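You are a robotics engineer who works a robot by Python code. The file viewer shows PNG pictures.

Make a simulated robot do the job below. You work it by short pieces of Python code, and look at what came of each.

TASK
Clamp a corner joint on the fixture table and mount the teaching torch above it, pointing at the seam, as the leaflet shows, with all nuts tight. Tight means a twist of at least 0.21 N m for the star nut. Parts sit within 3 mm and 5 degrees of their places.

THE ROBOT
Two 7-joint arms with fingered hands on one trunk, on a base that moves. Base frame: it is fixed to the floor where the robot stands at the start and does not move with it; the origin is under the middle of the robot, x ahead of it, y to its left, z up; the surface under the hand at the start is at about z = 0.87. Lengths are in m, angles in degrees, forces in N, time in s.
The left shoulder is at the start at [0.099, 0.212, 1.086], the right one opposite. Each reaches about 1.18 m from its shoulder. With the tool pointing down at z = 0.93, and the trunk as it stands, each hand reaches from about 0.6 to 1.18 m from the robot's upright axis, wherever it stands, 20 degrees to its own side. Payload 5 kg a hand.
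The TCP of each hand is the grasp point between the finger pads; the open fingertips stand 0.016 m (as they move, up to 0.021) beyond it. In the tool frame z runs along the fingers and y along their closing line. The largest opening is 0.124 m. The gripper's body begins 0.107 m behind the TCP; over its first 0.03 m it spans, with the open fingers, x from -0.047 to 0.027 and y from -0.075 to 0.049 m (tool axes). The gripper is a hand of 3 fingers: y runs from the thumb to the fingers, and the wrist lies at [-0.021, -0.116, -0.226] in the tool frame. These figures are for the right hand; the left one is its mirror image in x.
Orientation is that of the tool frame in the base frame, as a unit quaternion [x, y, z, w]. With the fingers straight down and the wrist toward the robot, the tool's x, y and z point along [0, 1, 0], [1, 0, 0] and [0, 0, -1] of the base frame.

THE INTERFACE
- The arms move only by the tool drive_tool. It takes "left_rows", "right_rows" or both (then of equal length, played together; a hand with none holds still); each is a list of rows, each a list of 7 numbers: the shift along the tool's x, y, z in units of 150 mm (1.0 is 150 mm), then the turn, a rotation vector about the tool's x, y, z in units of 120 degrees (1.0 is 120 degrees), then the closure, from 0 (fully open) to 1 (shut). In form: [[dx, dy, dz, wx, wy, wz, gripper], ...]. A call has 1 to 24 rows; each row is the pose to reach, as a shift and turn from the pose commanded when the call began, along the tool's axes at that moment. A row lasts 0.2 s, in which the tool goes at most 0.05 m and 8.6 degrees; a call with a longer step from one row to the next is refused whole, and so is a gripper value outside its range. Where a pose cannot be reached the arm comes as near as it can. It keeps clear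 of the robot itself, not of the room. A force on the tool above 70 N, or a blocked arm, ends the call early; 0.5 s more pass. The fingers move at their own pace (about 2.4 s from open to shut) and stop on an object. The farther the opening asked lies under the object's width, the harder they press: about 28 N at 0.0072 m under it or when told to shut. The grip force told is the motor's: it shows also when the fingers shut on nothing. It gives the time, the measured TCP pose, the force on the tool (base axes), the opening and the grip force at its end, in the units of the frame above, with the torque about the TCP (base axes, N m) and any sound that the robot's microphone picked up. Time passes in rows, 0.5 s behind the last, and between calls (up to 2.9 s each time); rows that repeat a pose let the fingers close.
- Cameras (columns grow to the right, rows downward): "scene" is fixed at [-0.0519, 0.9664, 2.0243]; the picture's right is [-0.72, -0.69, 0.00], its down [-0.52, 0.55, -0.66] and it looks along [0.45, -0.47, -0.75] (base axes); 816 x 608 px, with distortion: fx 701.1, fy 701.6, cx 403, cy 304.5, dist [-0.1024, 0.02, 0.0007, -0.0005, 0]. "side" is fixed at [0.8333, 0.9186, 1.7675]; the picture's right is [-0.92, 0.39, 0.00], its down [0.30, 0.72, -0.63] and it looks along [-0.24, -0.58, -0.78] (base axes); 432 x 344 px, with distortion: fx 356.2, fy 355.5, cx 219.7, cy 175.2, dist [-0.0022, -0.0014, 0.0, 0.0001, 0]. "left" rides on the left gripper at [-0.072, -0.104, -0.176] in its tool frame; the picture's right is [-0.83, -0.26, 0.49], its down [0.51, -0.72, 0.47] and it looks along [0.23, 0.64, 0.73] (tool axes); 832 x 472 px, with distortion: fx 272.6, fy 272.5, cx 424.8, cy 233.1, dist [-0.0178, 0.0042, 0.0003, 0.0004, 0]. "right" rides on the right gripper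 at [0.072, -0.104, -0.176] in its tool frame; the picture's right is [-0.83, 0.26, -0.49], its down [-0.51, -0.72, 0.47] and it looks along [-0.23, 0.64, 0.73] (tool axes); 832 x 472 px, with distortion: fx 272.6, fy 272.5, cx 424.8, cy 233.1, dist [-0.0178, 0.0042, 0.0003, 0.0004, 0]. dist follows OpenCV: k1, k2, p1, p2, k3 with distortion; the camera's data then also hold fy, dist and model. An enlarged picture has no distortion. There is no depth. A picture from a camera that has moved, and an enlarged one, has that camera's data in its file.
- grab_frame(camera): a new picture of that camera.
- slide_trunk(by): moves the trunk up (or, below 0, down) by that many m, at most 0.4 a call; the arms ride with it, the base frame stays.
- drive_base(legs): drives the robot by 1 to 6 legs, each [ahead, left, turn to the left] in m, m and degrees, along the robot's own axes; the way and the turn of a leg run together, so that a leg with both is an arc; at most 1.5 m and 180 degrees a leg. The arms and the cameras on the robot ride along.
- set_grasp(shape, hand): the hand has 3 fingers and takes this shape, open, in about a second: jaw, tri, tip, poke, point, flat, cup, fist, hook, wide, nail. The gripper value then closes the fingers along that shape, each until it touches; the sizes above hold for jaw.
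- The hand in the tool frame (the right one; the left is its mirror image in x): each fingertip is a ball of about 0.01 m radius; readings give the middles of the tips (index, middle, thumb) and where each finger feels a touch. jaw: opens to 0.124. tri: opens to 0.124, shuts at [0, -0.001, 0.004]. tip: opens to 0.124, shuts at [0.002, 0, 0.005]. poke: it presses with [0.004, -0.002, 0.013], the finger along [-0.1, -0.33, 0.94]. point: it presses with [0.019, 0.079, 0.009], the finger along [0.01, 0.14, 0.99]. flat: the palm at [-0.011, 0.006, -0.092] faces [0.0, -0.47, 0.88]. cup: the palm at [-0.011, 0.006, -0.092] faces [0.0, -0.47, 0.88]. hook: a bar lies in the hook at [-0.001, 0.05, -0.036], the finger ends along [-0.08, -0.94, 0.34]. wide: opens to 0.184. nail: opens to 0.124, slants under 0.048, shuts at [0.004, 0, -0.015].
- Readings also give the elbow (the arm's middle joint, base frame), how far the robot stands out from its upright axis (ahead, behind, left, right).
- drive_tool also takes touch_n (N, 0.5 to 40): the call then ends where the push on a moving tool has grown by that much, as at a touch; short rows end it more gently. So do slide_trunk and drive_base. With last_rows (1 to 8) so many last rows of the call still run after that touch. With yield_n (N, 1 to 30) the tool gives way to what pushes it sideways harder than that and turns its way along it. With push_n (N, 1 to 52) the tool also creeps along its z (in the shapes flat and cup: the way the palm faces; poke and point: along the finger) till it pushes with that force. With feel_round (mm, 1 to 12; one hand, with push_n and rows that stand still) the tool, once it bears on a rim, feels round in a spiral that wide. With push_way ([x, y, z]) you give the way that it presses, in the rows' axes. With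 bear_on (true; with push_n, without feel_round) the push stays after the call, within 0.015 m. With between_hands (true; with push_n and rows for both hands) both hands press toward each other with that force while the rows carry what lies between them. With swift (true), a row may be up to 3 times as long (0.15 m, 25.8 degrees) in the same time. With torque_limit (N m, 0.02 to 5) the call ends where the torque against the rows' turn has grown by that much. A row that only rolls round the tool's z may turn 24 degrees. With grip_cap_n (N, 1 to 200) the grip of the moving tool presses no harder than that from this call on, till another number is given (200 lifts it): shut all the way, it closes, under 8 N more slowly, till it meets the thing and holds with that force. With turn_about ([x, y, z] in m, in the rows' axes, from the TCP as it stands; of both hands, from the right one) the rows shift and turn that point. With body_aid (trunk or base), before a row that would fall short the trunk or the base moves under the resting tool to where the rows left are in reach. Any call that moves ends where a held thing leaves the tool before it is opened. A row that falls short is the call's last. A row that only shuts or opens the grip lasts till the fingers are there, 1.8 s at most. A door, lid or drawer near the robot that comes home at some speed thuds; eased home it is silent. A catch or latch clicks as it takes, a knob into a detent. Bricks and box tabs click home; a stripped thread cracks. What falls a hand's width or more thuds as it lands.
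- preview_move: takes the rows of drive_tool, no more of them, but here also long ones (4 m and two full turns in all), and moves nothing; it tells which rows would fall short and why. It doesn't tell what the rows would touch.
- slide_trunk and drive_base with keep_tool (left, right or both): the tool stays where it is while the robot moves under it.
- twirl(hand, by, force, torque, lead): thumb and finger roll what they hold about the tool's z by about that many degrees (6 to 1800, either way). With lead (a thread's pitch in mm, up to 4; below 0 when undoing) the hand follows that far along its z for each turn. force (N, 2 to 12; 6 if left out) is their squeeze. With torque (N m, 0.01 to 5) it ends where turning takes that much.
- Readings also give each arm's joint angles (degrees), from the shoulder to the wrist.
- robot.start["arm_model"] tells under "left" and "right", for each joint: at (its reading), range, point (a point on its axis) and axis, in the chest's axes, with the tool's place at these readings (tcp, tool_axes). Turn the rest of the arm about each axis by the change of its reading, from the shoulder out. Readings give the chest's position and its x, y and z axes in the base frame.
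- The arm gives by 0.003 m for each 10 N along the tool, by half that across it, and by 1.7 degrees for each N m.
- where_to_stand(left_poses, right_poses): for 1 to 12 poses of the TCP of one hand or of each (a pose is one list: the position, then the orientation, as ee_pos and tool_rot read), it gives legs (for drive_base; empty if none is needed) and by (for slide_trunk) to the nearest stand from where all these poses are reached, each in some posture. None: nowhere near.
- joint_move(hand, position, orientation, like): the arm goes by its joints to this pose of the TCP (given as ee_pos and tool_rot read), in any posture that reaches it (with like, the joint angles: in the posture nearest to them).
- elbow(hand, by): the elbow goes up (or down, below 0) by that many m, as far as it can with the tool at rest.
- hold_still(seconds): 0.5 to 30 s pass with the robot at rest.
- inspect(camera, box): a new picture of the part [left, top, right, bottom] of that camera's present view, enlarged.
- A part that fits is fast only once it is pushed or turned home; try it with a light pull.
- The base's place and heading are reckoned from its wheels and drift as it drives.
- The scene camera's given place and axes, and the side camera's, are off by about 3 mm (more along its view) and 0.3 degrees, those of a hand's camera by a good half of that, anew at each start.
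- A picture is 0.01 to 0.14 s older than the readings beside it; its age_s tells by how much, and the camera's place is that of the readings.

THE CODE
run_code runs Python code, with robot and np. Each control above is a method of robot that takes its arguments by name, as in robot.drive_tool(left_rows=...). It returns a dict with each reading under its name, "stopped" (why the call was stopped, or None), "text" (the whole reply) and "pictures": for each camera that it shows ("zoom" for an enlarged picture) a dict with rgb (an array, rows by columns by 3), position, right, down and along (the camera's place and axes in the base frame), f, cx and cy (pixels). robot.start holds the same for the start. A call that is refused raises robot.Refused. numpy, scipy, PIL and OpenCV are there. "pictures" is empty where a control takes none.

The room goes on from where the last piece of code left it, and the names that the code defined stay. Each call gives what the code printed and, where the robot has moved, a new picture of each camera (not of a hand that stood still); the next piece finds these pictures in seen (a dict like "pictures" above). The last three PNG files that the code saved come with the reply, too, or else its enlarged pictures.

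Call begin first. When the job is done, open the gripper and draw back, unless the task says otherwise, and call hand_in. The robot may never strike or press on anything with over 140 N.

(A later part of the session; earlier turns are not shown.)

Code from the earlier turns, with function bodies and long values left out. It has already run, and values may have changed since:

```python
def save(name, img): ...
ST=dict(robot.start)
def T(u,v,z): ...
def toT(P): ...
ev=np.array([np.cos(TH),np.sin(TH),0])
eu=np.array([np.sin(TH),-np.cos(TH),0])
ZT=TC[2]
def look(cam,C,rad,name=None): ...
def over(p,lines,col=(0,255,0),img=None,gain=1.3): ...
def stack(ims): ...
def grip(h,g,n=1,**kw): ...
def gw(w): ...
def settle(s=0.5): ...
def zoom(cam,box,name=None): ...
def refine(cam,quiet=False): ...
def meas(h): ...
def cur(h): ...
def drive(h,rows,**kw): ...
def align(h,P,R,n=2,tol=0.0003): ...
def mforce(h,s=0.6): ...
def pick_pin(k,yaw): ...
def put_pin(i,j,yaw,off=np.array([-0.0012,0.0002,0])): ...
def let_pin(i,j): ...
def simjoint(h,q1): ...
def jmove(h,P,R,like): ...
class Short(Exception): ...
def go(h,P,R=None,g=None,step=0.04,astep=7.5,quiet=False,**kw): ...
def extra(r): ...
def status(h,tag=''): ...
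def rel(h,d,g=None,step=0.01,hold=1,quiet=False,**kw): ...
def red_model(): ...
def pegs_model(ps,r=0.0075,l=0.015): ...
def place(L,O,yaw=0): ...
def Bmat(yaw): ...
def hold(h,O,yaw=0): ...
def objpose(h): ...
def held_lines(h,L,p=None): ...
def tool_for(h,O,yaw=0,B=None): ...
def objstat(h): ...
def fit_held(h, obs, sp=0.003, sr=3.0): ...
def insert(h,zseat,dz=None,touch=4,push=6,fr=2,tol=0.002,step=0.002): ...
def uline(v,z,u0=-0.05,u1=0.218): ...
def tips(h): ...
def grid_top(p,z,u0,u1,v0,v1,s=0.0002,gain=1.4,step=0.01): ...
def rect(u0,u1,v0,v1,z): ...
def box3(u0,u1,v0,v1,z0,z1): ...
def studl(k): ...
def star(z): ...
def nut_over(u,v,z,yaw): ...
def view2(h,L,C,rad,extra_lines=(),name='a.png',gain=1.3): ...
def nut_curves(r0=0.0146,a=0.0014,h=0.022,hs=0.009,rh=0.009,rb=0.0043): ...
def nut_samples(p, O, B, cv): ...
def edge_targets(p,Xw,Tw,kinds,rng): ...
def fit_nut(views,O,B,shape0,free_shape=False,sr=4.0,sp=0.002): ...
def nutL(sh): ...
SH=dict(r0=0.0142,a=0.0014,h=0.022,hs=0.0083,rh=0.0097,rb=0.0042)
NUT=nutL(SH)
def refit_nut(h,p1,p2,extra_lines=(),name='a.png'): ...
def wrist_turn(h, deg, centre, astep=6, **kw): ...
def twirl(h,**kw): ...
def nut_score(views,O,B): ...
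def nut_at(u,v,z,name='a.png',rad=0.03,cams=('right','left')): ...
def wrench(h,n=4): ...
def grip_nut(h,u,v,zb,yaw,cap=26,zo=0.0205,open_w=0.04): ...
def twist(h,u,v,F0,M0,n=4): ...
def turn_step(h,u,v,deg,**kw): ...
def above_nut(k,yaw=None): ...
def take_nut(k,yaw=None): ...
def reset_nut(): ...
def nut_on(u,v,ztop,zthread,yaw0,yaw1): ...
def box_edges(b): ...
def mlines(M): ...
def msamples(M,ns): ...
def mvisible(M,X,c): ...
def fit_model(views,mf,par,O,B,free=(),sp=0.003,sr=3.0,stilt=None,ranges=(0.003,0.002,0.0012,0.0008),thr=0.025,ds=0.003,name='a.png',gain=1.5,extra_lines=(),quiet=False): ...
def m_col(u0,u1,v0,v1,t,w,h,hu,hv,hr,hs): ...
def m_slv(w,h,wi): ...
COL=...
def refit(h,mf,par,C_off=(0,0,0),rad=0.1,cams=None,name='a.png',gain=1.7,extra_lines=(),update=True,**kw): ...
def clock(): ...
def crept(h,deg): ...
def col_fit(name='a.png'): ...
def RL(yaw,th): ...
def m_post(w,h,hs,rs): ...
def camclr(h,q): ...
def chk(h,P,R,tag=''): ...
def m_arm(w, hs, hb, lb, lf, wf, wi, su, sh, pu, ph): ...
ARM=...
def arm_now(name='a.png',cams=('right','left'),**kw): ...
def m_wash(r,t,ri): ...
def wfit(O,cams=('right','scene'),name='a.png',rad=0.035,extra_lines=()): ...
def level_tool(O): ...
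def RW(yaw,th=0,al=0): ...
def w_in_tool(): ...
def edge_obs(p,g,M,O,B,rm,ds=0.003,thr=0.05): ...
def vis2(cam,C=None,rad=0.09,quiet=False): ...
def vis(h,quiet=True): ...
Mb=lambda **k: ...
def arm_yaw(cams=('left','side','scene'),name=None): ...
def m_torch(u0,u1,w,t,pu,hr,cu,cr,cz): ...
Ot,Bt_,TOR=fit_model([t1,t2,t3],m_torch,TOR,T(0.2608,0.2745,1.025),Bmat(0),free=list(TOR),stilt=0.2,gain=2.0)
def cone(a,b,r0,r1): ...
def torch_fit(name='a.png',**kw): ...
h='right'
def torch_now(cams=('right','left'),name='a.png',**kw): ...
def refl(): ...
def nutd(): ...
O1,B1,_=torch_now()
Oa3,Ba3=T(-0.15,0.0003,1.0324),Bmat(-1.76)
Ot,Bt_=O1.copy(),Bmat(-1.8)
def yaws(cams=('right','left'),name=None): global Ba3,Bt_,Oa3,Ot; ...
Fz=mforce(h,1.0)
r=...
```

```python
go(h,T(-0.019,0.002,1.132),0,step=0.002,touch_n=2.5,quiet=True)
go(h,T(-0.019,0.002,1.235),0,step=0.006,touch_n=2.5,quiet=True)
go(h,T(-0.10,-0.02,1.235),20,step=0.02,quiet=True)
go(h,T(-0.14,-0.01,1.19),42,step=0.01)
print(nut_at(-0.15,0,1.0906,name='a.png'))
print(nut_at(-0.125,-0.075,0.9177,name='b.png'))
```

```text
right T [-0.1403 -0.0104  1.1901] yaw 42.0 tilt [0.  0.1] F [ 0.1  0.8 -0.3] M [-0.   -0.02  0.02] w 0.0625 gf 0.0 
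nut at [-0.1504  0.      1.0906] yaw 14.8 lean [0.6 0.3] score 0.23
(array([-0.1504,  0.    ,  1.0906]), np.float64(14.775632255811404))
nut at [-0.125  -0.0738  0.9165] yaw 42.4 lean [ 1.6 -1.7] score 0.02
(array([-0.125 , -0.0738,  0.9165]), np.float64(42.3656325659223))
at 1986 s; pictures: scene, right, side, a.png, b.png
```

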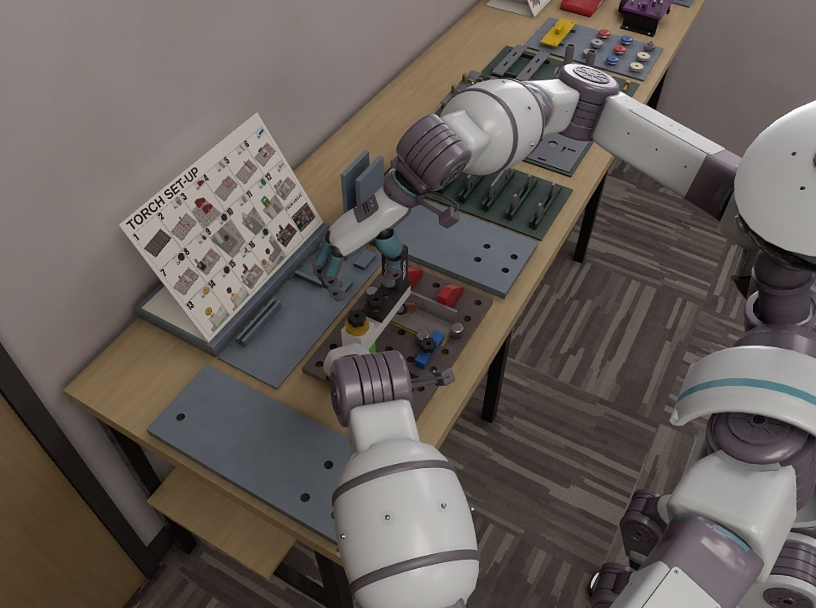

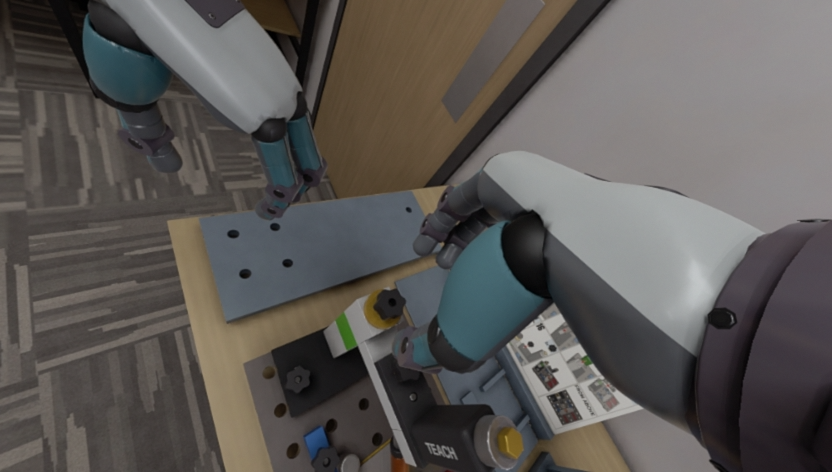

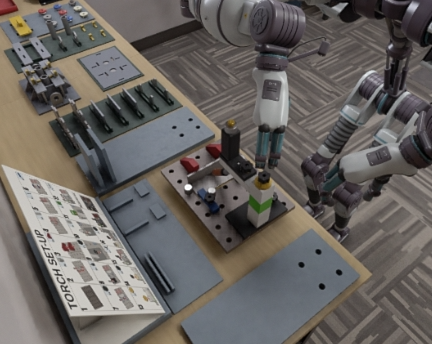

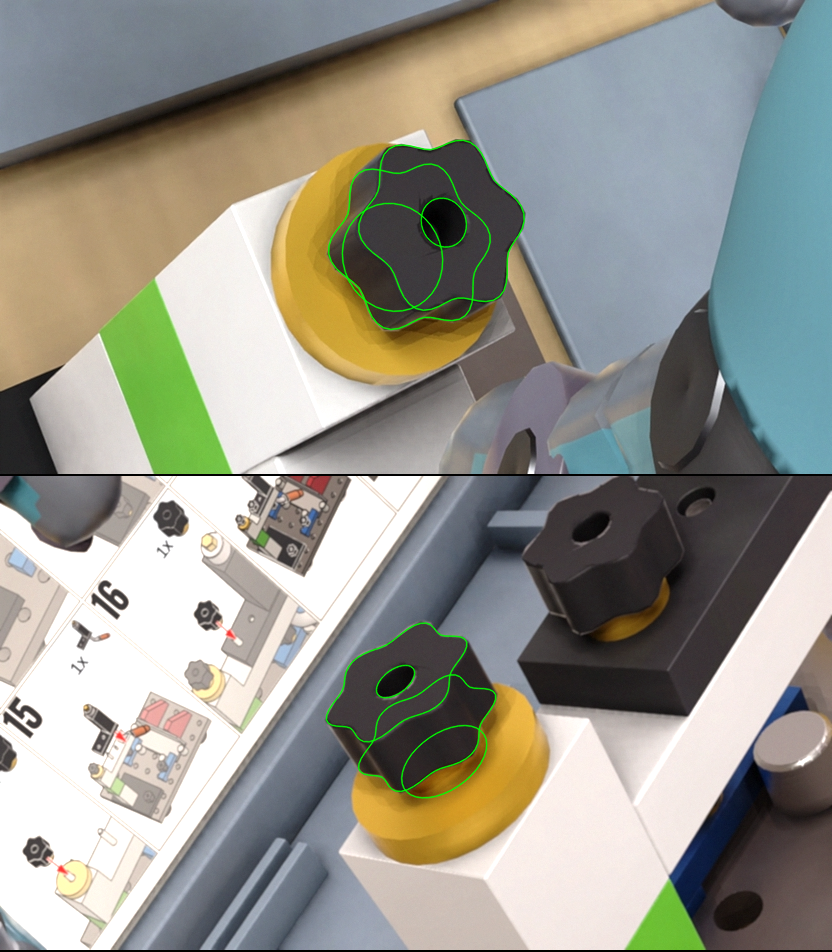

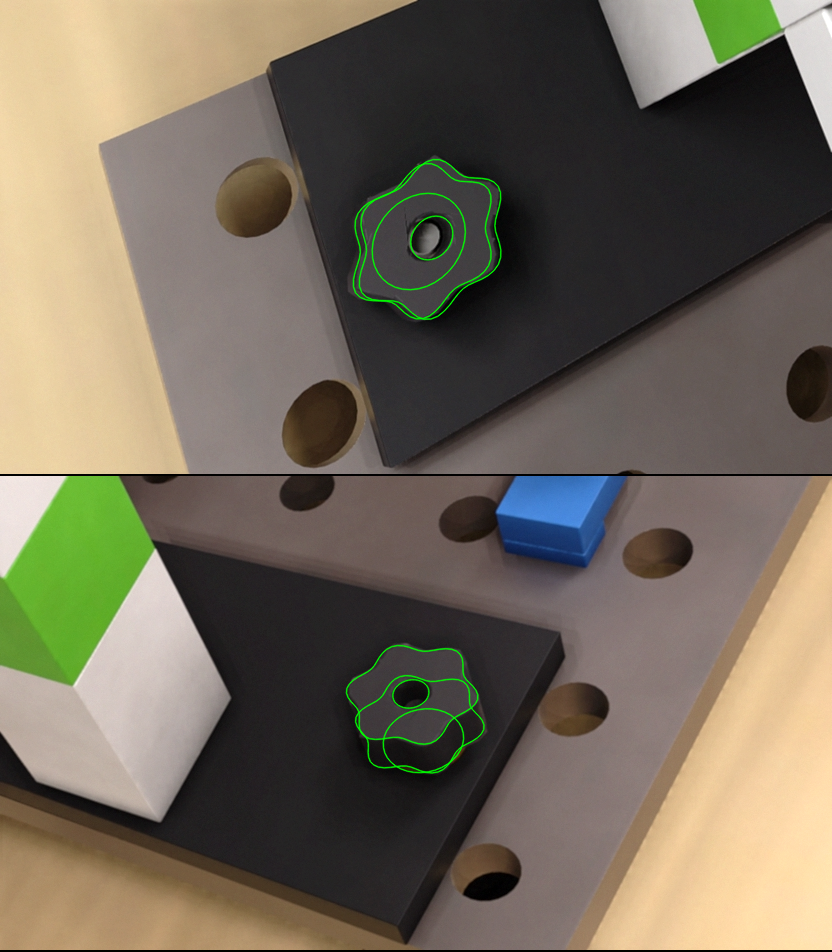

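```python
grip(h,gw(0.04),2)
U,V=-0.1502,0.0
F0,M0=grip_nut(h,U,V,1.0906,44.8,zo=0.0215)
tot=0
for k in range(16):
    tq,F=twist(h,U,V,F0,M0)
    print(tot,round(tq,3),np.round(F,1),ST['right_grip_width'])
    if tq>=0.31 or tot>=24:break
    if np.linalg.norm(F)>2.0:rel(h,np.clip(F*np.array([0.00018,0.00018,0.0002]),-0.001,0.001),quiet=True)
    s=3 if tq<0.22 else 1.5
    turn_step(h,U,V,s,dz=-0.002*s/360);tot+=s
print('again',twist(h,U,V,F0,M0,8))
turn_step(h,U,V,-6);print(twist(h,U,V,F0,M0))
grip(h,gw(0.046),2)
rel(h,(0,0,0.075),step=0.005,touch_n=3,quiet=True)
print(nut_at(-0.15,0,1.0906,name='b.png'))
yaws(name='a.png')
```

```text
refine: few holes 2
aligned right T [-0.1488 -0.0014  1.1406] yaw 44.8 tilt [ 0. -0.] F [-0.4 -0.2  0.1] M [-0.01 -0.02  0.01] w 0.0393 gf 0.1 
[[0.0127, 0.0208, 0.0052], [-0.0127, 0.0205, 0.0053], [-0.0005, -0.0213, 0.0028]] [[0.0098, 0.0139, 0.0053], [-0.0098, 0.0148, 0.0049], [-0.0008, -0.0129, 0.0029]]
gripped F [-1.2316  0.7504  0.635 ] M [0.0464 0.0212 0.0267]
 right T [-0.1488 -0.0014  1.1121] yaw 44.8 tilt [ 0. -0.] F [-1.3  0.5  0.2] M [ 0.01 -0.    0.  ] w 0.0214 gf 18.4 
0 0.018 [-1.7  0.4  0.3] 0.0216
3 0.041 [-1.1  0.1  0.4] 0.0212
6 0.122 [-3.9  0.2  0.3] 0.0211
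9 0.204 [-1.9 -0.2  0. ] 0.0208
12 0.283 [-4.3  1.1  0.4] 0.0203
13.5 0.293 [-3.3 -1.1  0.2] 0.0205
15.0 0.234 [-0.9 -0.   0.1] 0.0205
16.5 0.302 [-2.7 -1.   0.1] 0.0204
18.0 0.302 [-0.7 -0.3 -0.1] 0.0213
19.5 0.343 [-2.7 -1.1  0.1] 0.0216
again (np.float64(0.33977204430111424), array([-3.0376, -1.2542,  0.1446]))
(np.float64(0.05693959262701595), array([ 0.8981, -0.2077,  0.2908]))
nut at [-0.15    0.0003  1.0903] yaw 8.6 lean [-0.1  0.8] score 0.21
(array([-0.15  ,  0.0003,  1.0903]), np.float64(8.62809775790603))
   arm [-0.1504 -0.      1.033 ] -1.59 [-0.03  0.88] torch [-0.0881 -0.0021  1.0577] 1.99 [-0.55 -0.13]
at 2041 s; pictures: scene, right, side, b.png, a.png
```

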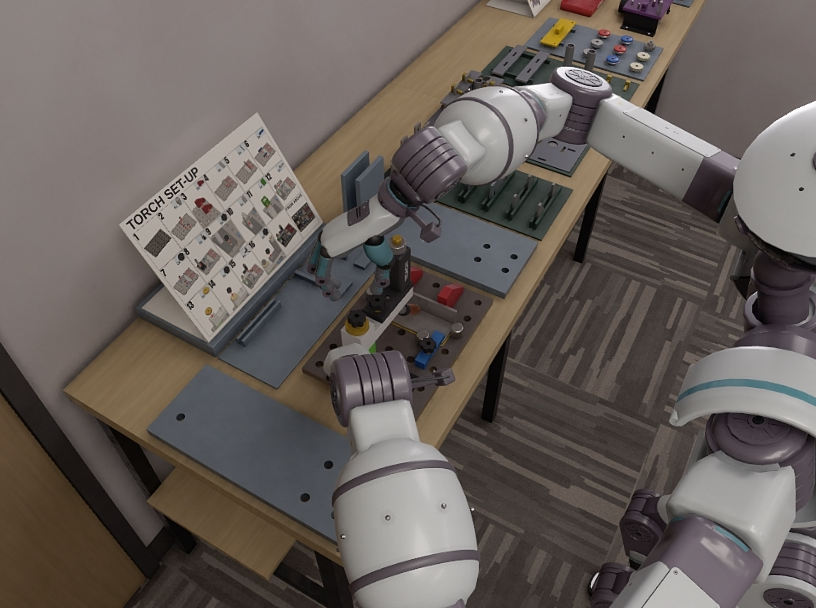

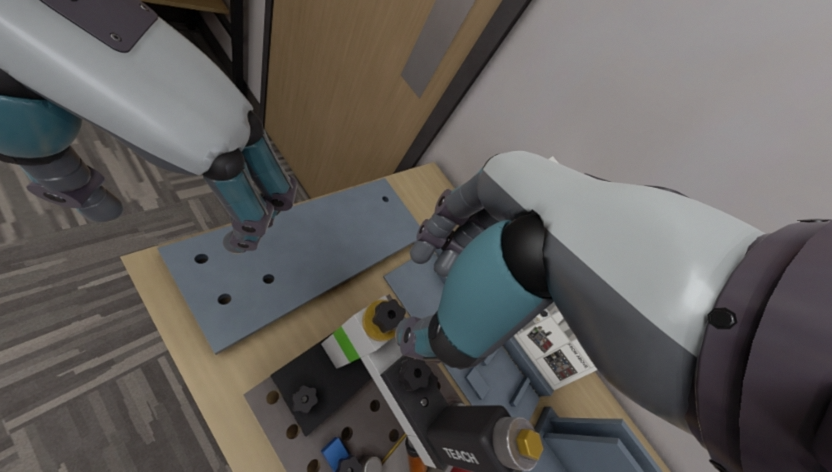

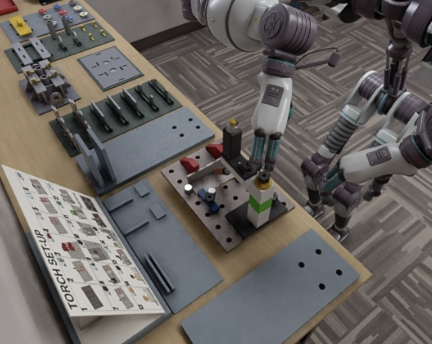

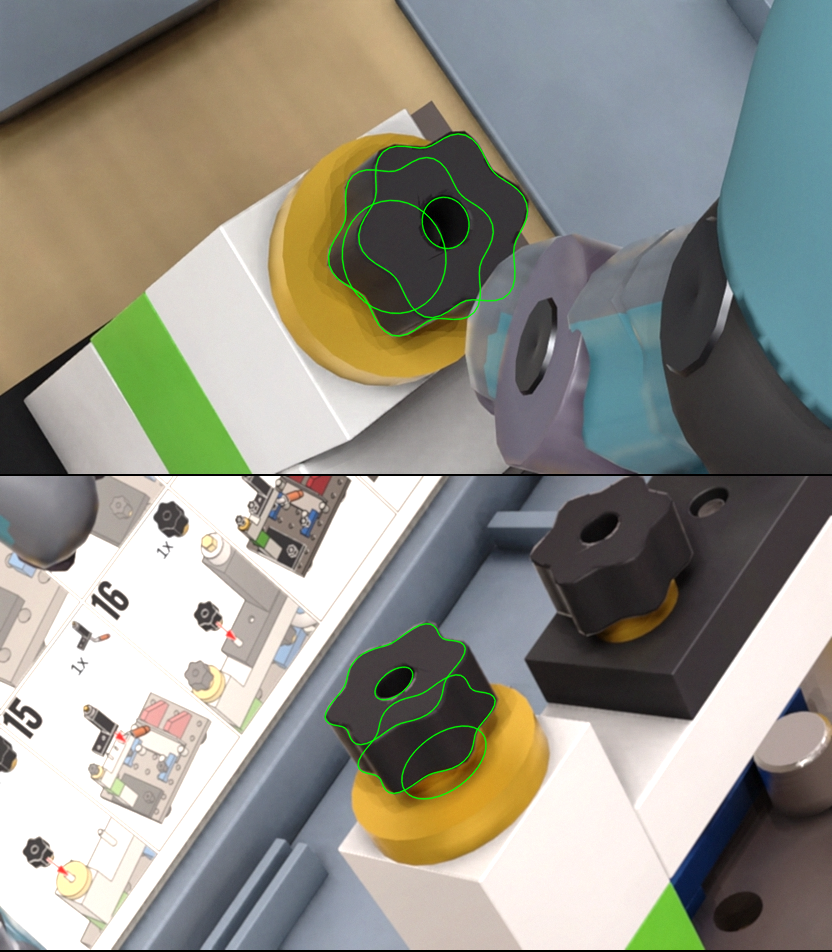

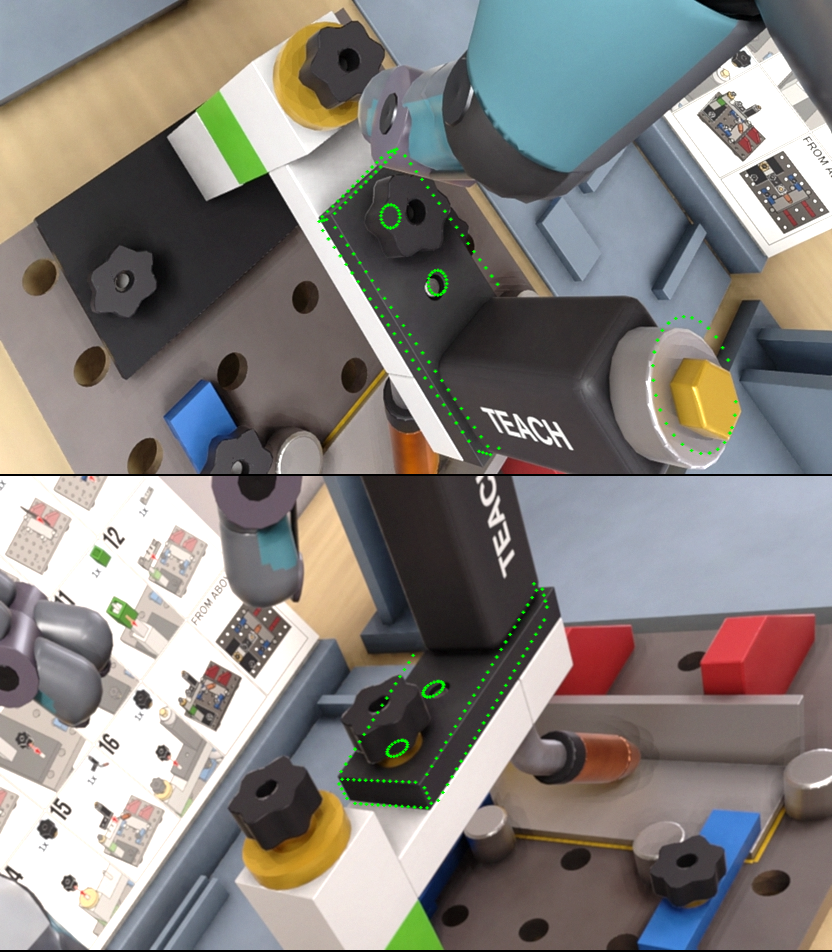

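```python
go(h,T(-0.15,-0.005,1.235),30,step=0.015,quiet=True)
go(h,T(-0.019,-0.0035,1.235),0,step=0.02,g=gw(0.062),quiet=True)
Oa3,Ba3=T(-0.15,0.0002,1.0325),Bmat(-1.7);Ot,Bt_=T(-0.0874,-0.0015,1.0567),Bmat(-1.6)
yaws(name='b.png')
r=go(h,T(-0.019,-0.0035,1.132),0,step=0.005,touch_n=2.5)
yaws();Fz=mforce(h,1.0);print(Fz)
r=rel(h,(0,0.0155,0),step=0.001,touch_n=1.5);print(mforce(h)-Fz,r.get('right_touch'))
a,b=yaws()
for k in range(16):
    r=rel(h,(0,0.001 if a<-0.45 else 0.0005,0),quiet=True);F=mforce(h)-Fz;print(k,np.round(F,1))
    a,b=yaws()
    if (a+b)/2>-0.08 or abs(F[1])>8:break
for k in range(4):
    r=rel(h,(0,-0.0025,0),step=0.001,quiet=True);F=mforce(h)-Fz;print('back',np.round(F,1),r.get('right_touch'))
settle(3);yaws(name='a.png')
```

```text
arm [-0.1501  0.0001  1.0327] -1.75 [-0.2   0.83] torch [-0.0874 -0.0016  1.0568] -1.79 [-0.52  0.12]
 right T [-0.019  -0.0037  1.132 ] yaw -0.1 tilt [-0.  -0.1] F [ 0.2  0.4 -0.4] M [0.   0.   0.02] w 0.0606 gf 0.0 
   arm [-0.1498  0.0002  1.0326] -1.78 [-0.33  0.83] torch [-0.0875 -0.0016  1.0568] -1.60 [-0.    0.45]
[ 0.0358 -0.4413 -0.11  ]
 right T [-0.0188  0.0123  1.1308] yaw -0.3 tilt [ 0.  -0.3] F [-0.4 -0.3  0.3] M [ 0.01 -0.02 -0.01] w 0.0611 gf 0.0 
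[-0.0041 -0.1843  0.29  ] [None, None, [-0.0001, -0.033, 0.003]]
   arm [-0.1499  0.0001  1.0327] -1.25 [-0.29  0.89] torch [-0.0875 -0.0012  1.0569] -1.13 [-0.1   0.31]
0 [-0.2 -1.   0.4]
   arm [-0.1497  0.0002  1.0326] -1.18 [-0.39  0.89] torch [-0.0874 -0.0009  1.0568] -1.00 [0.09 0.45]
1 [ 0.6 -1.7  0.9]
   arm [-0.1498  0.      1.0328] -0.94 [-0.32  0.92] torch [-0.0875 -0.0009  1.0569] -0.86 [-0.12  0.49]
2 [ 0.2 -2.1 -0.2]
   arm [-0.1499 -0.0001  1.0329] -0.81 [-0.32  0.89] torch [-0.0876 -0.0009  1.0571] -0.72 [-0.14  0.38]
3 [ 0.7 -3.4 -1. ]
   arm [-0.1499 -0.0001  1.0329] -0.59 [-0.19  0.99] torch [-0.0874 -0.0006  1.0569] -0.54 [-0.03  0.42]
4 [ 0.8 -4.7  0.6]
   arm [-0.15   -0.0001  1.033 ] -0.34 [-0.25  1.02] torch [-0.0875 -0.0003  1.0568] -0.20 [-0.35 -0.58]
5 [ 0.5 -4.7 -0.1]
   arm [-0.15   -0.      1.0328] -0.17 [-0.17  0.98] torch [-0.0875 -0.0001  1.0569] -0.11 [-0.32 -0.42]
6 [ 0.3 -4.9 -0.7]
   arm [-0.15   -0.      1.0326] 0.02 [-0.3   1.04] torch [-0.0876  0.      1.057 ] 0.17 [-0.07  0.44]
back [ 0.6 -3.3 -0.4] [None, None, [0.0, -0.0323, 0.0024]]
back [-0.2 -0.   0.1] [None, None, [-0.0002, -0.0296, 0.0043]]
back [0.1 0.9 0.2] None
back [-0.2  0.5 -0.2] None
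   arm [-0.1499 -0.0001  1.0328] -0.14 [-0.28  0.97] torch [-0.0876 -0.0001  1.0569] 0.02 [0.06 0.37]
at 2072 s; pictures: scene, right, side, b.png, a.png
```

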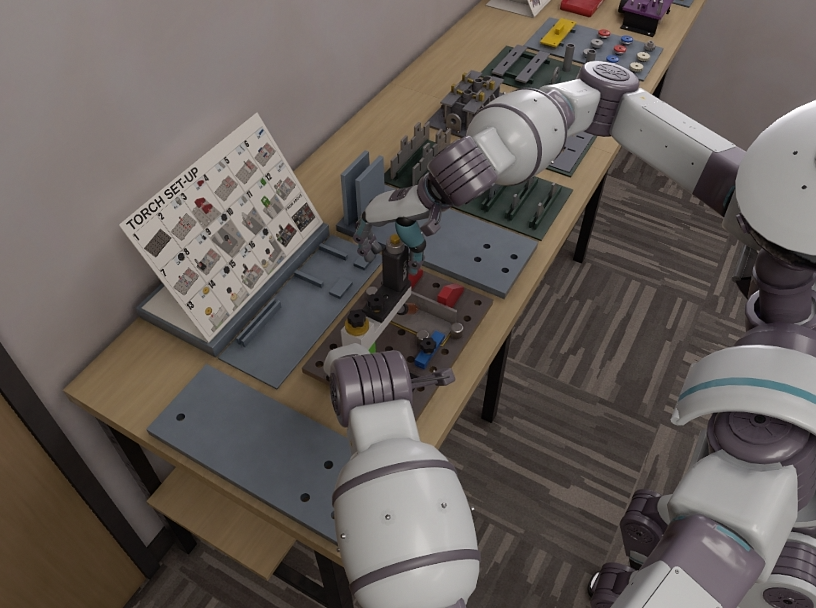

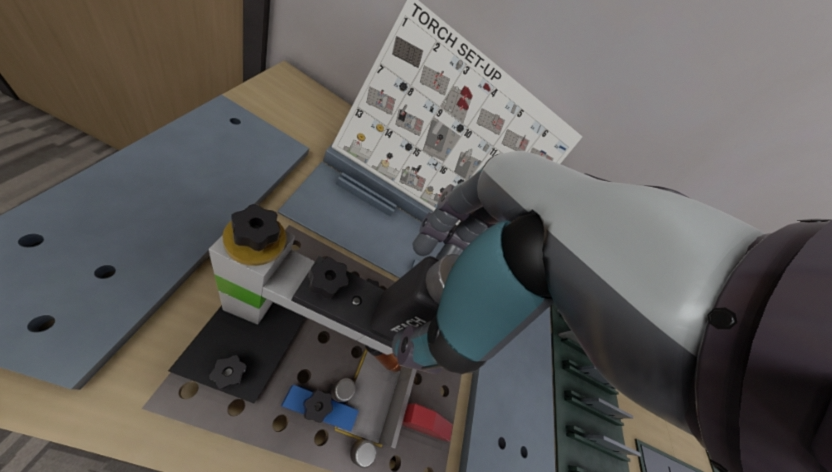

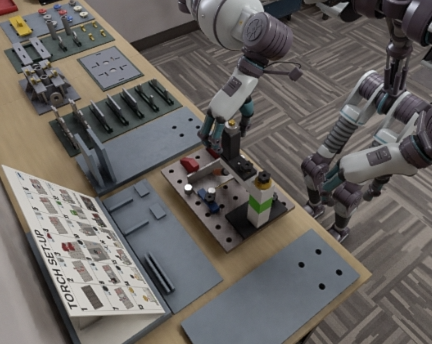

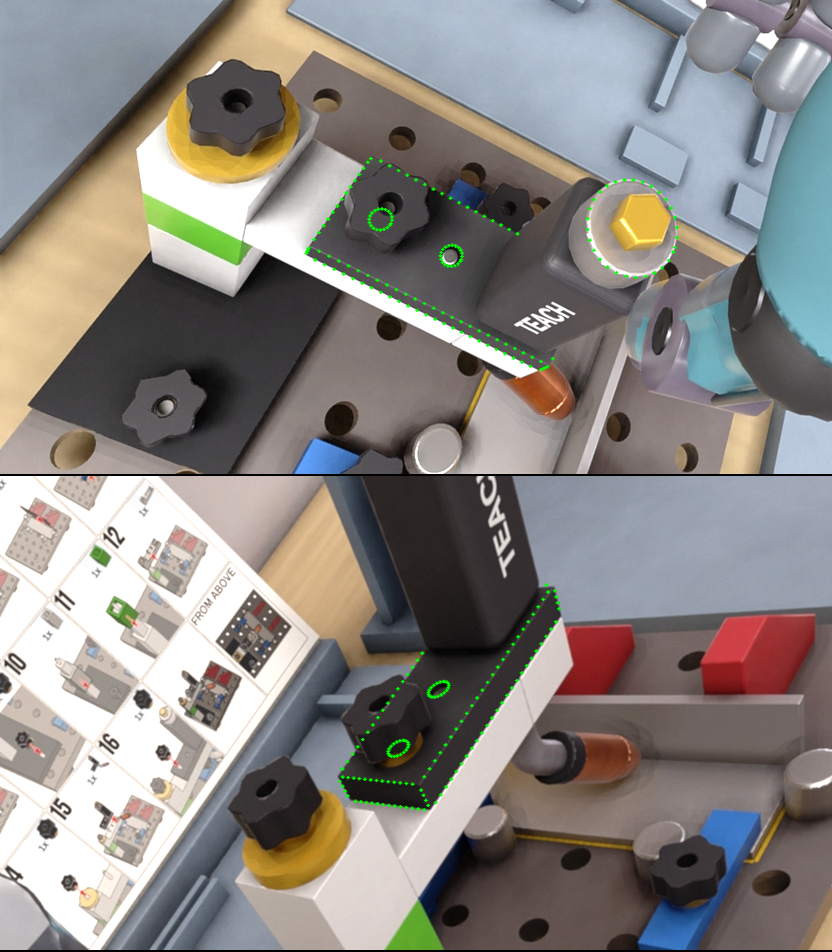

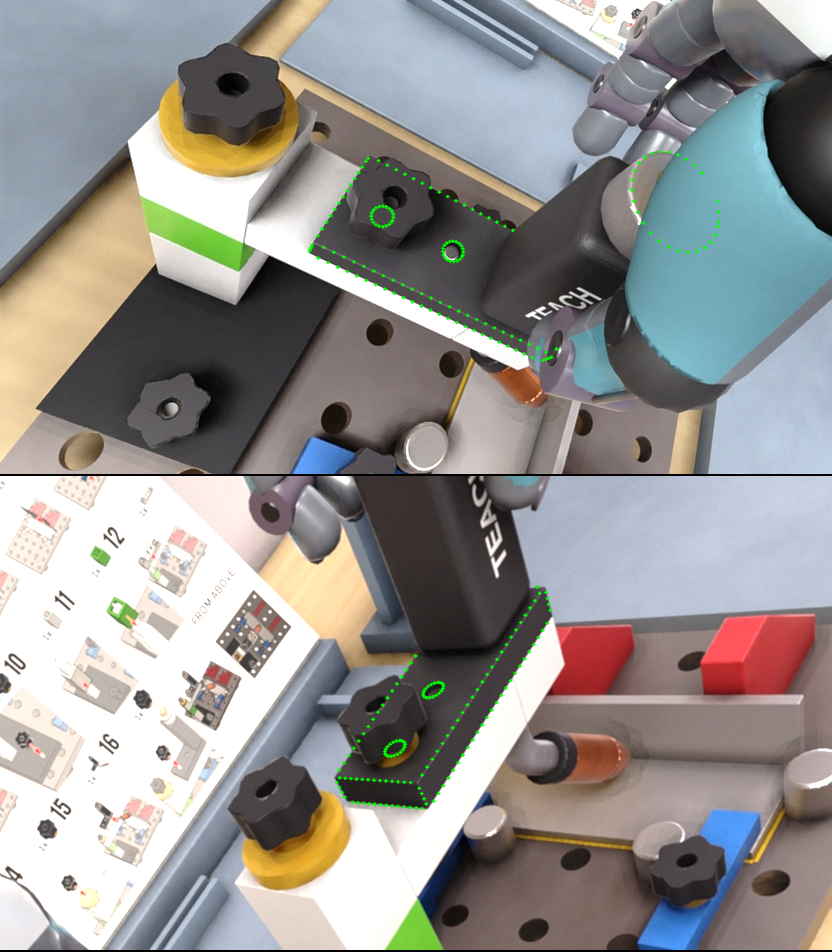

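```python
go(h,T(-0.019,0.0,1.132),0,step=0.002,touch_n=2.5,quiet=True)
go(h,T(-0.019,0.0,1.235),0,step=0.006,touch_n=2.5,quiet=True)
yaws()
print(nut_at(-0.15,0,1.0906,name=None));print(nut_at(-0.0875,0,1.0697,name=None));print(nut_at(-0.125,-0.075,0.9177,name=None))
go(h,T(0.09,-0.06,1.24),0,step=0.02,quiet=True)
go(h,T(0.12,-0.10,1.08),10,step=0.015);vis(h)
p=look('right',T(0.01,0,0.95),0.16,'a.png')
p2=look('right',T(0.055,0,0.935),0.05)
p3=look('left',T(0.055,0,0.935),0.06)
save('b.png',stack([over(p2,[],gain=1.4),over(p3,[],gain=1.4)]))
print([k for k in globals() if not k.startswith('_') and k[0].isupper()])
```

```text
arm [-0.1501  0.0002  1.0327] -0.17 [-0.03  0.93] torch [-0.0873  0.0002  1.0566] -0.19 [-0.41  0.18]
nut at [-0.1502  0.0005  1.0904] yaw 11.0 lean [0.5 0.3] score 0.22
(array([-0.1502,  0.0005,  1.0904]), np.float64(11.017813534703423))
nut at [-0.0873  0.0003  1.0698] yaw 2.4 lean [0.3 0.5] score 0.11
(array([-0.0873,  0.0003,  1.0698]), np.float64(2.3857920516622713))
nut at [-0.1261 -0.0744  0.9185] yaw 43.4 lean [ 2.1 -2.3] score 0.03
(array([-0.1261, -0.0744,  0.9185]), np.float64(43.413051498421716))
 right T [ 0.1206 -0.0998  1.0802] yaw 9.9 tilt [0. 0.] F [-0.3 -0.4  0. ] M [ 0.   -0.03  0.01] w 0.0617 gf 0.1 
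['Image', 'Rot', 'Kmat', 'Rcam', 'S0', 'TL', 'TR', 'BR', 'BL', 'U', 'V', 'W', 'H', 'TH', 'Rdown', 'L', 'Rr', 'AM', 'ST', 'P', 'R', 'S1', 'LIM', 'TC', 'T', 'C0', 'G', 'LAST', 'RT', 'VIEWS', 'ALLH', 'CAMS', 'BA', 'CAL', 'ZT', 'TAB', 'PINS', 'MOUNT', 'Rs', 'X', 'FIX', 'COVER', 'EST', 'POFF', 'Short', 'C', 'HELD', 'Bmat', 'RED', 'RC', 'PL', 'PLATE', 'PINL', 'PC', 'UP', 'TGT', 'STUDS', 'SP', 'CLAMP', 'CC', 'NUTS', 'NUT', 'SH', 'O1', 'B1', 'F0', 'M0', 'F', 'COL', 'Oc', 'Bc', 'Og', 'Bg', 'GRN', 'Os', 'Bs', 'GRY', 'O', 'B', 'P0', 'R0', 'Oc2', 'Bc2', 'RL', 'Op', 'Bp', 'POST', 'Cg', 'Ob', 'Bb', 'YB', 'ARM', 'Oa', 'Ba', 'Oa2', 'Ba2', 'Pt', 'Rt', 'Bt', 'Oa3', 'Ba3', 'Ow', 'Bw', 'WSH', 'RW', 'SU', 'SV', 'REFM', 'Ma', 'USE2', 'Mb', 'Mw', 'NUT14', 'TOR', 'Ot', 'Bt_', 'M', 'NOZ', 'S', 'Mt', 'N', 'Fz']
at 2084 s; pictures: scene, right, side, a.png, b.png
```

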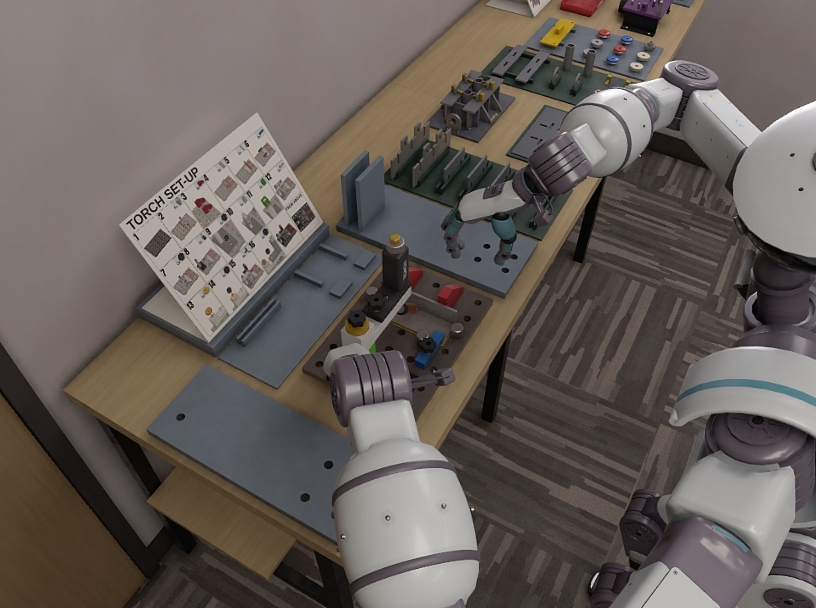

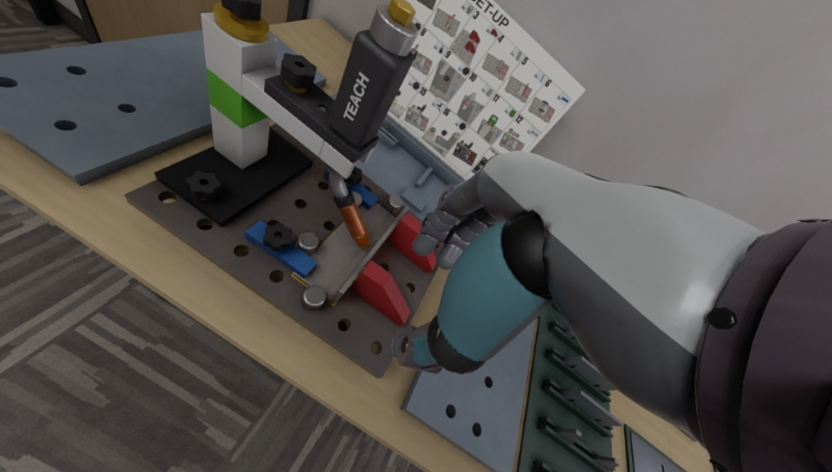

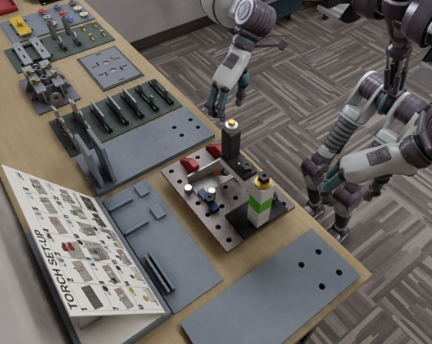

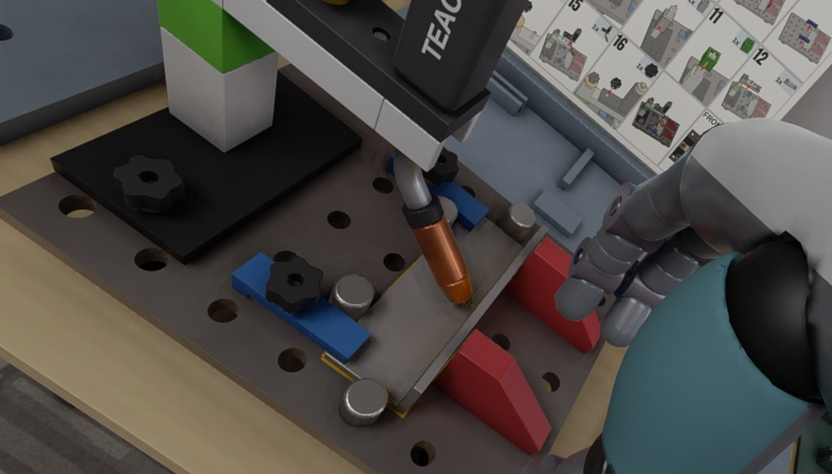

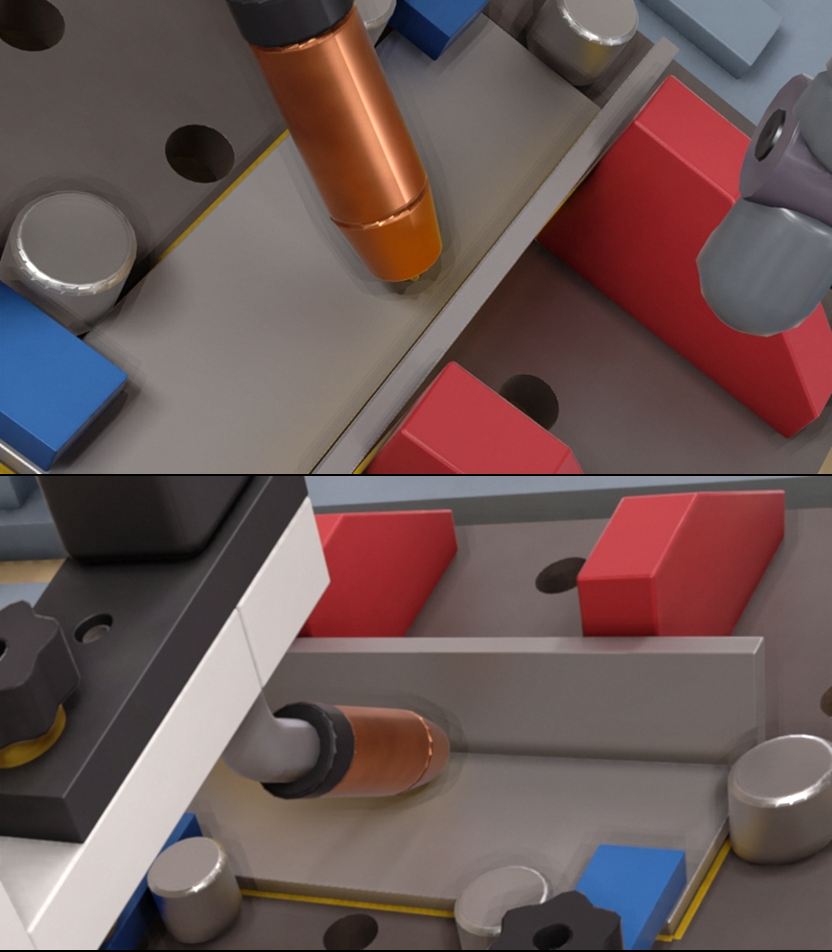

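```python
def sh(x):
    try:
        return np.round(np.array(x,dtype=float),4).tolist() if np.size(x)<30 else ('arr',np.shape(x))
    except Exception as e:
        return str(type(x))+str(x)[:300]
for k in('PL','PLATE','UP','TGT','STUDS','PINS','SP','PC','RC','CC','NUT14','COL'):print(k,sh(globals()[k]))
ps=[look(c,T(-0.125,-0.075,0.93),0.03) for c in('right','left')]
O1,B1,_=fit_nut(ps,T(-0.125,-0.075,0.9177),Bmat(39),SH,sr=2);O1,B1,_=fit_nut(ps,O1,B1,SH,sr=2)
Bq=Bmat(0).T@B1;print(toT(O1),np.degrees(np.arctan2(Bq[1,0],Bq[0,0])),np.degrees(Bq[:2,2]))
save('a.png',stack([over(p,[T(-0.125,-0.075,0.9177)+l@Bmat(39).T for l in NUT],gain=2.6) for p in ps]))
```

```text
PL ('arr', (2, 5, 3))
PLATE ('arr', (2, 5, 3))
UP <class 'list'>[array([[-0.087 , -0.0025,  0.    ],
       [ 0.087 , -0.0025,  0.    ],
       [ 0.087 , -0.0025,  0.044 ],
       [-0.087 , -0.0025,  0.044 ],
       [-0.087 , -0.0025,  0.    ]]), array([[-0.087 ,  0.0025,  0.    ],
       [ 0.087 ,  0.0025,  0.    ],
       [ 0.087 ,  0.0025,  0.044 ],
       [-
TGT <class 'list'>[array([[0.6728, 0.2795, 0.9057],
       [0.5038, 0.238 , 0.9057],
       [0.5038, 0.238 , 0.9497],
       [0.6728, 0.2795, 0.9497],
       [0.6728, 0.2795, 0.9057]]), array([[0.6739, 0.2747, 0.9057],
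       [0.505 , 0.2332, 0.9057],
       [0.505 , 0.2332, 0.9497],
       [0.6739, 0.2747, 0.9497],

STUDS [[-0.025, 0.075], [-0.025, -0.075], [-0.125, -0.075]]
PINS [[-0.3112, -0.0897], [-0.3112, -0.0247], [-0.386, -0.0895], [-0.386, -0.0245]]
SP <class 'list'>[{'position': array([0.4311, 0.4136, 1.217 ]), 'right': array([-0.1986, -0.8488, -0.49  ]), 'down': array([-0.7514,  0.4528, -0.48  ]), 'along': array([ 0.6292,  0.2728, -0.7276]), 'f': 1614.9, 'cx': -267.9, 'cy': 416.8, 'age_s': 0.091, 'rgb': array([[[159, 153, 151],
        [163, 156, 155],
      
PC <class 'dict'>{'A': (-0.087, 0.0275, 0.005), 'B': (-0.087, -0.0275, 0.005), 'C': (0.087, -0.0275, 0.005), 'D': (0.087, 0.0275, 0.005)}
RC <class 'dict'>{'tlf': (-0.0235, 0.0095, 0.06), 'tln': (-0.0235, -0.0095, 0.06), 'kf': (0.0063, 0.0095, 0.06), 'kn': (0.0063, -0.0095, 0.06), 'bln': (-0.0235, -0.01, 0), 'blf': (-0.0235, 0.01, 0), 'ebn': (0.0635, -0.01, 0), 'etn': (0.0635, -0.01, 0.0145)}
CC <class 'dict'>{'lf': (-0.0325, 0.011, 0.019), 'ln': (-0.0325, -0.011, 0.019), 'h': (0, 0, 0.019), 'bn': (-0.0325, -0.011, 0), 'bf': (-0.0325, 0.011, 0), 'rf': (0.052, 0.011, 0.019), 'rn': (0.052, -0.011, 0.019)}
NUT14 12.1731
COL <class 'dict'>{'u0': np.float64(-0.024506240651224084), 'u1': np.float64(0.06511624303298172), 'v0': np.float64(-0.09258046009646975), 'v1': np.float64(0.06446543698084432), 't': np.float64(0.01115746485614616), 'w': np.float64(0.012297769894255519), 'h': np.float64(0.1747991894930545), 'hu': 0.025, 'hv': -0.0753
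nut fit: n 125 median res mm 0.17
nut fit: n 127 median res mm 0.17
[-0.1259 -0.0744  0.9159] 40.312066751320195 [-0.2055  0.1738]
at 2084 s; pictures: a.png
```

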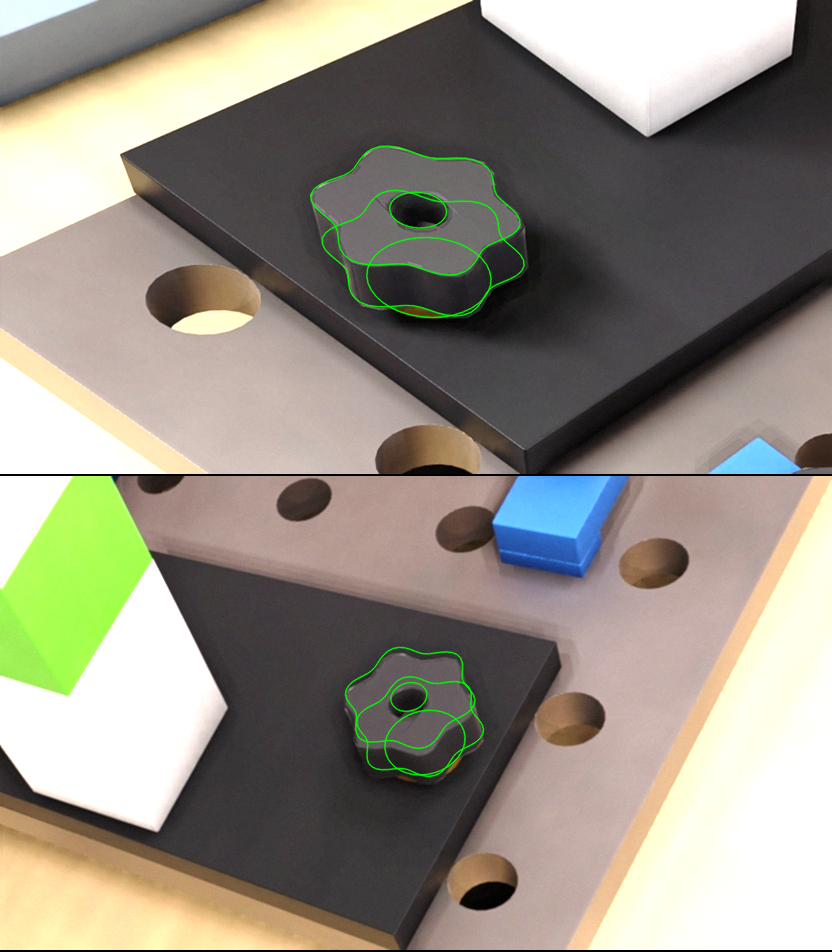

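```python
def m_box(a,b,c):return dict(boxes=[(-a,a,-b,b,0,c)],occ=[],curves=[])
ps=[look(c,T(0.05,0,0.925),0.10) for c in('right','left')]
O1,B1,_=fit_model(ps,m_box,dict(a=0.0025,b=0.087,c=0.044),T(0.072,0,ZT),Bmat(0),name='a.png',ranges=(0.002,0.0012,0.0008),sr=1.5)
O2,B2,_=fit_model(ps,m_box,dict(a=0.0275,b=0.087,c=0.005),T(0.042,0,ZT),Bmat(0),name='b.png',ranges=(0.002,0.0012,0.0008),sr=1.5,stilt=0.2)
print(nut_at(-0.025,-0.075,ZT+0.019,name=None));print(nut_at(-0.025,0.075,ZT+0.019,name='c.png',cams=('right','side')))
```

```text
fit [0.0717 0.0002 0.9042] yaw -0.03 lean [-0.5   0.13] n [127, 85] med mm 0.19 {}
fit [ 0.0416 -0.0006  0.9066] yaw -0.12 lean [-0.85 -0.18] n [114, 70] med mm 0.11 {}
nut at [-0.0255 -0.0748  0.9236] yaw 4.1 lean [ 1.6 -0.5] score 0.19
(array([-0.0255, -0.0748,  0.9236]), np.float64(4.137125699957012))
Traceback (most recent call last):
  File "code94", line 11, in nut_at
    for c in cams:vis(c)
                  ~~~^^^
  File "code176", line 3, in vis
    return vis2(h,quiet=quiet) if h in USE2 else _vis0(h,quiet)
                                                 ~~~~~^^^^^^^^^
  File "code27", line 21, in vis
    if h in FIX:EST[h]=toolof(q)
                       ~~~~~~^^^
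  File "code25", line 11, in toolof
    t,Rm=MOUNT[p['cam']];R=Rot.from_matrix(Rcam(p).T@Rm.T).as_matrix()
         ~~~~~^^^^^^^^^^
KeyError: 'side'
at 2084 s; pictures: a.png, b.png
```

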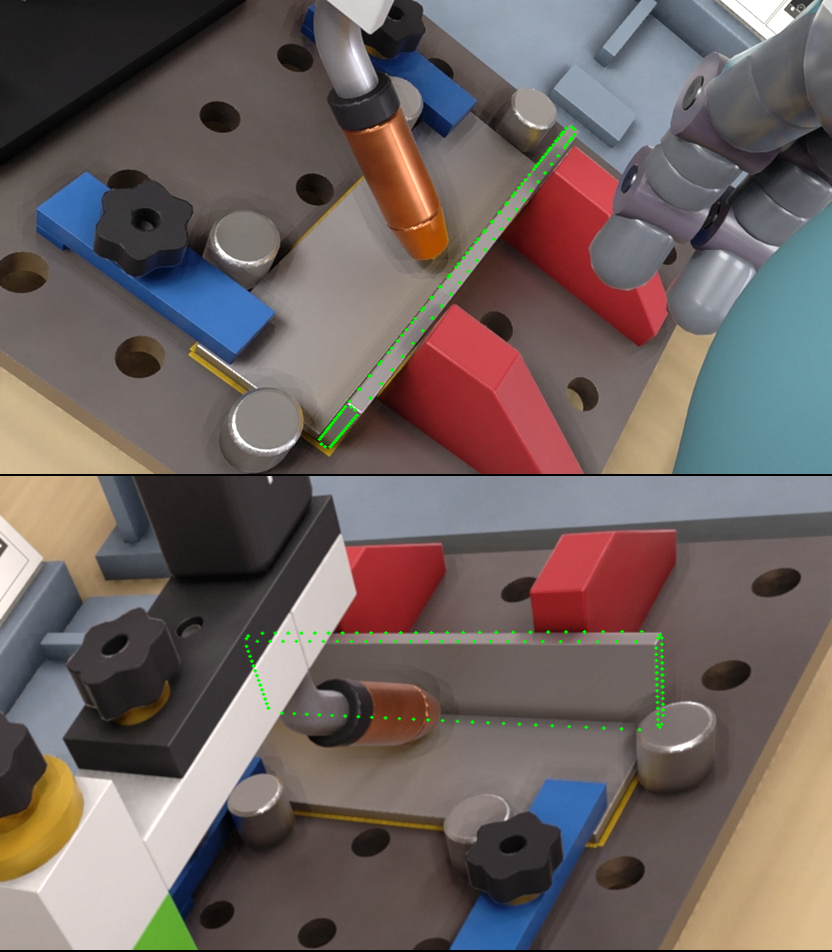

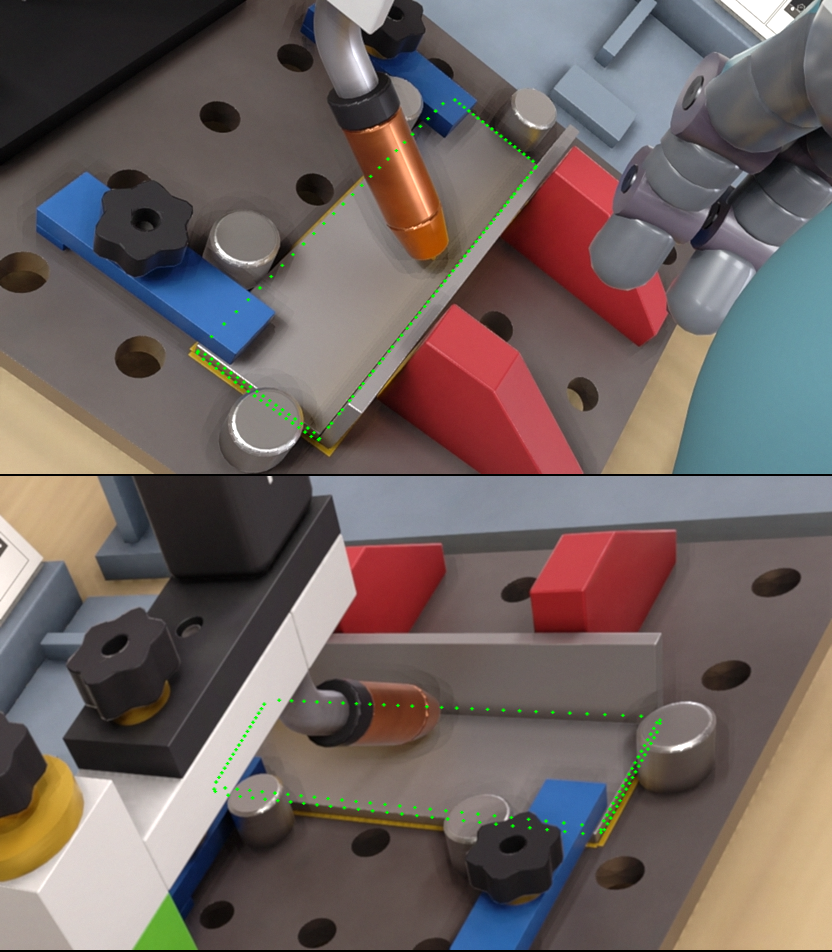

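```python
def m_cl(a):return dict(boxes=[(-0.0325,0.052,-0.011,0.011,a,0.019)],occ=[(-0.014,0.014,-0.014,0.014,0.0191,0.041)],curves=[])
ps=[look(c,T(-0.015,-0.075,0.92),0.06) for c in('right','left')]
_=fit_model(ps,m_cl,dict(a=0.007),T(-0.025,-0.075,ZT),Bmat(0),name=None,ranges=(0.003,0.002,0.0012,0.0008),sr=3,stilt=0.5)
ps=[look(c,T(-0.15,0,0.97),0.09) for c in('right','left')]
print('column');_=fit_model(ps,m_col,COL,T(-0.15,0,ZT),Bmat(-0.3),name=None,ranges=(0.002,0.0012,0.0008),sr=2,stilt=0.5)
go(h,T(0.14,-0.02,1.15),25,step=0.02,quiet=True)
go(h,T(0.12,0.13,1.13),60,step=0.02);vis(h)
ps=[look('right',T(-0.015,0.075,0.92),0.06),look('side',T(-0.015,0.075,0.92),0.06)]
_=fit_model(ps,m_cl,dict(a=0.007),T(-0.025,0.075,ZT),Bmat(0),name='a.png',ranges=(0.003,0.002,0.0012,0.0008),sr=3,stilt=0.5)
p=look('right',T(-0.02,0,0.97),0.17,'b.png')
p=zoom('scene',[225,185,325,265],'c.png')
```

```text
fit [-0.0259 -0.0746  0.9043] yaw -0.23 lean [-0.17 -0.24] n [88, 82] med mm 0.09 {}
column
fit [-0.1503  0.0013  0.9059] yaw -0.31 lean [ 0.03 -0.37] n [131, 183] med mm 0.07 {}
 right T [0.1196 0.1305 1.1296] yaw 60.1 tilt [-0.1 -0.1] F [-0.1  0.2  0.3] M [-0.05  0.02  0.05] w 0.0617 gf 0.1 
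fit [-0.0257  0.0744  0.9045] yaw -0.47 lean [-0.16 -0.27] n [71, 84] med mm 0.14 {}
at 2089 s; pictures: scene, right, side, a.png, b.png, c.png
```

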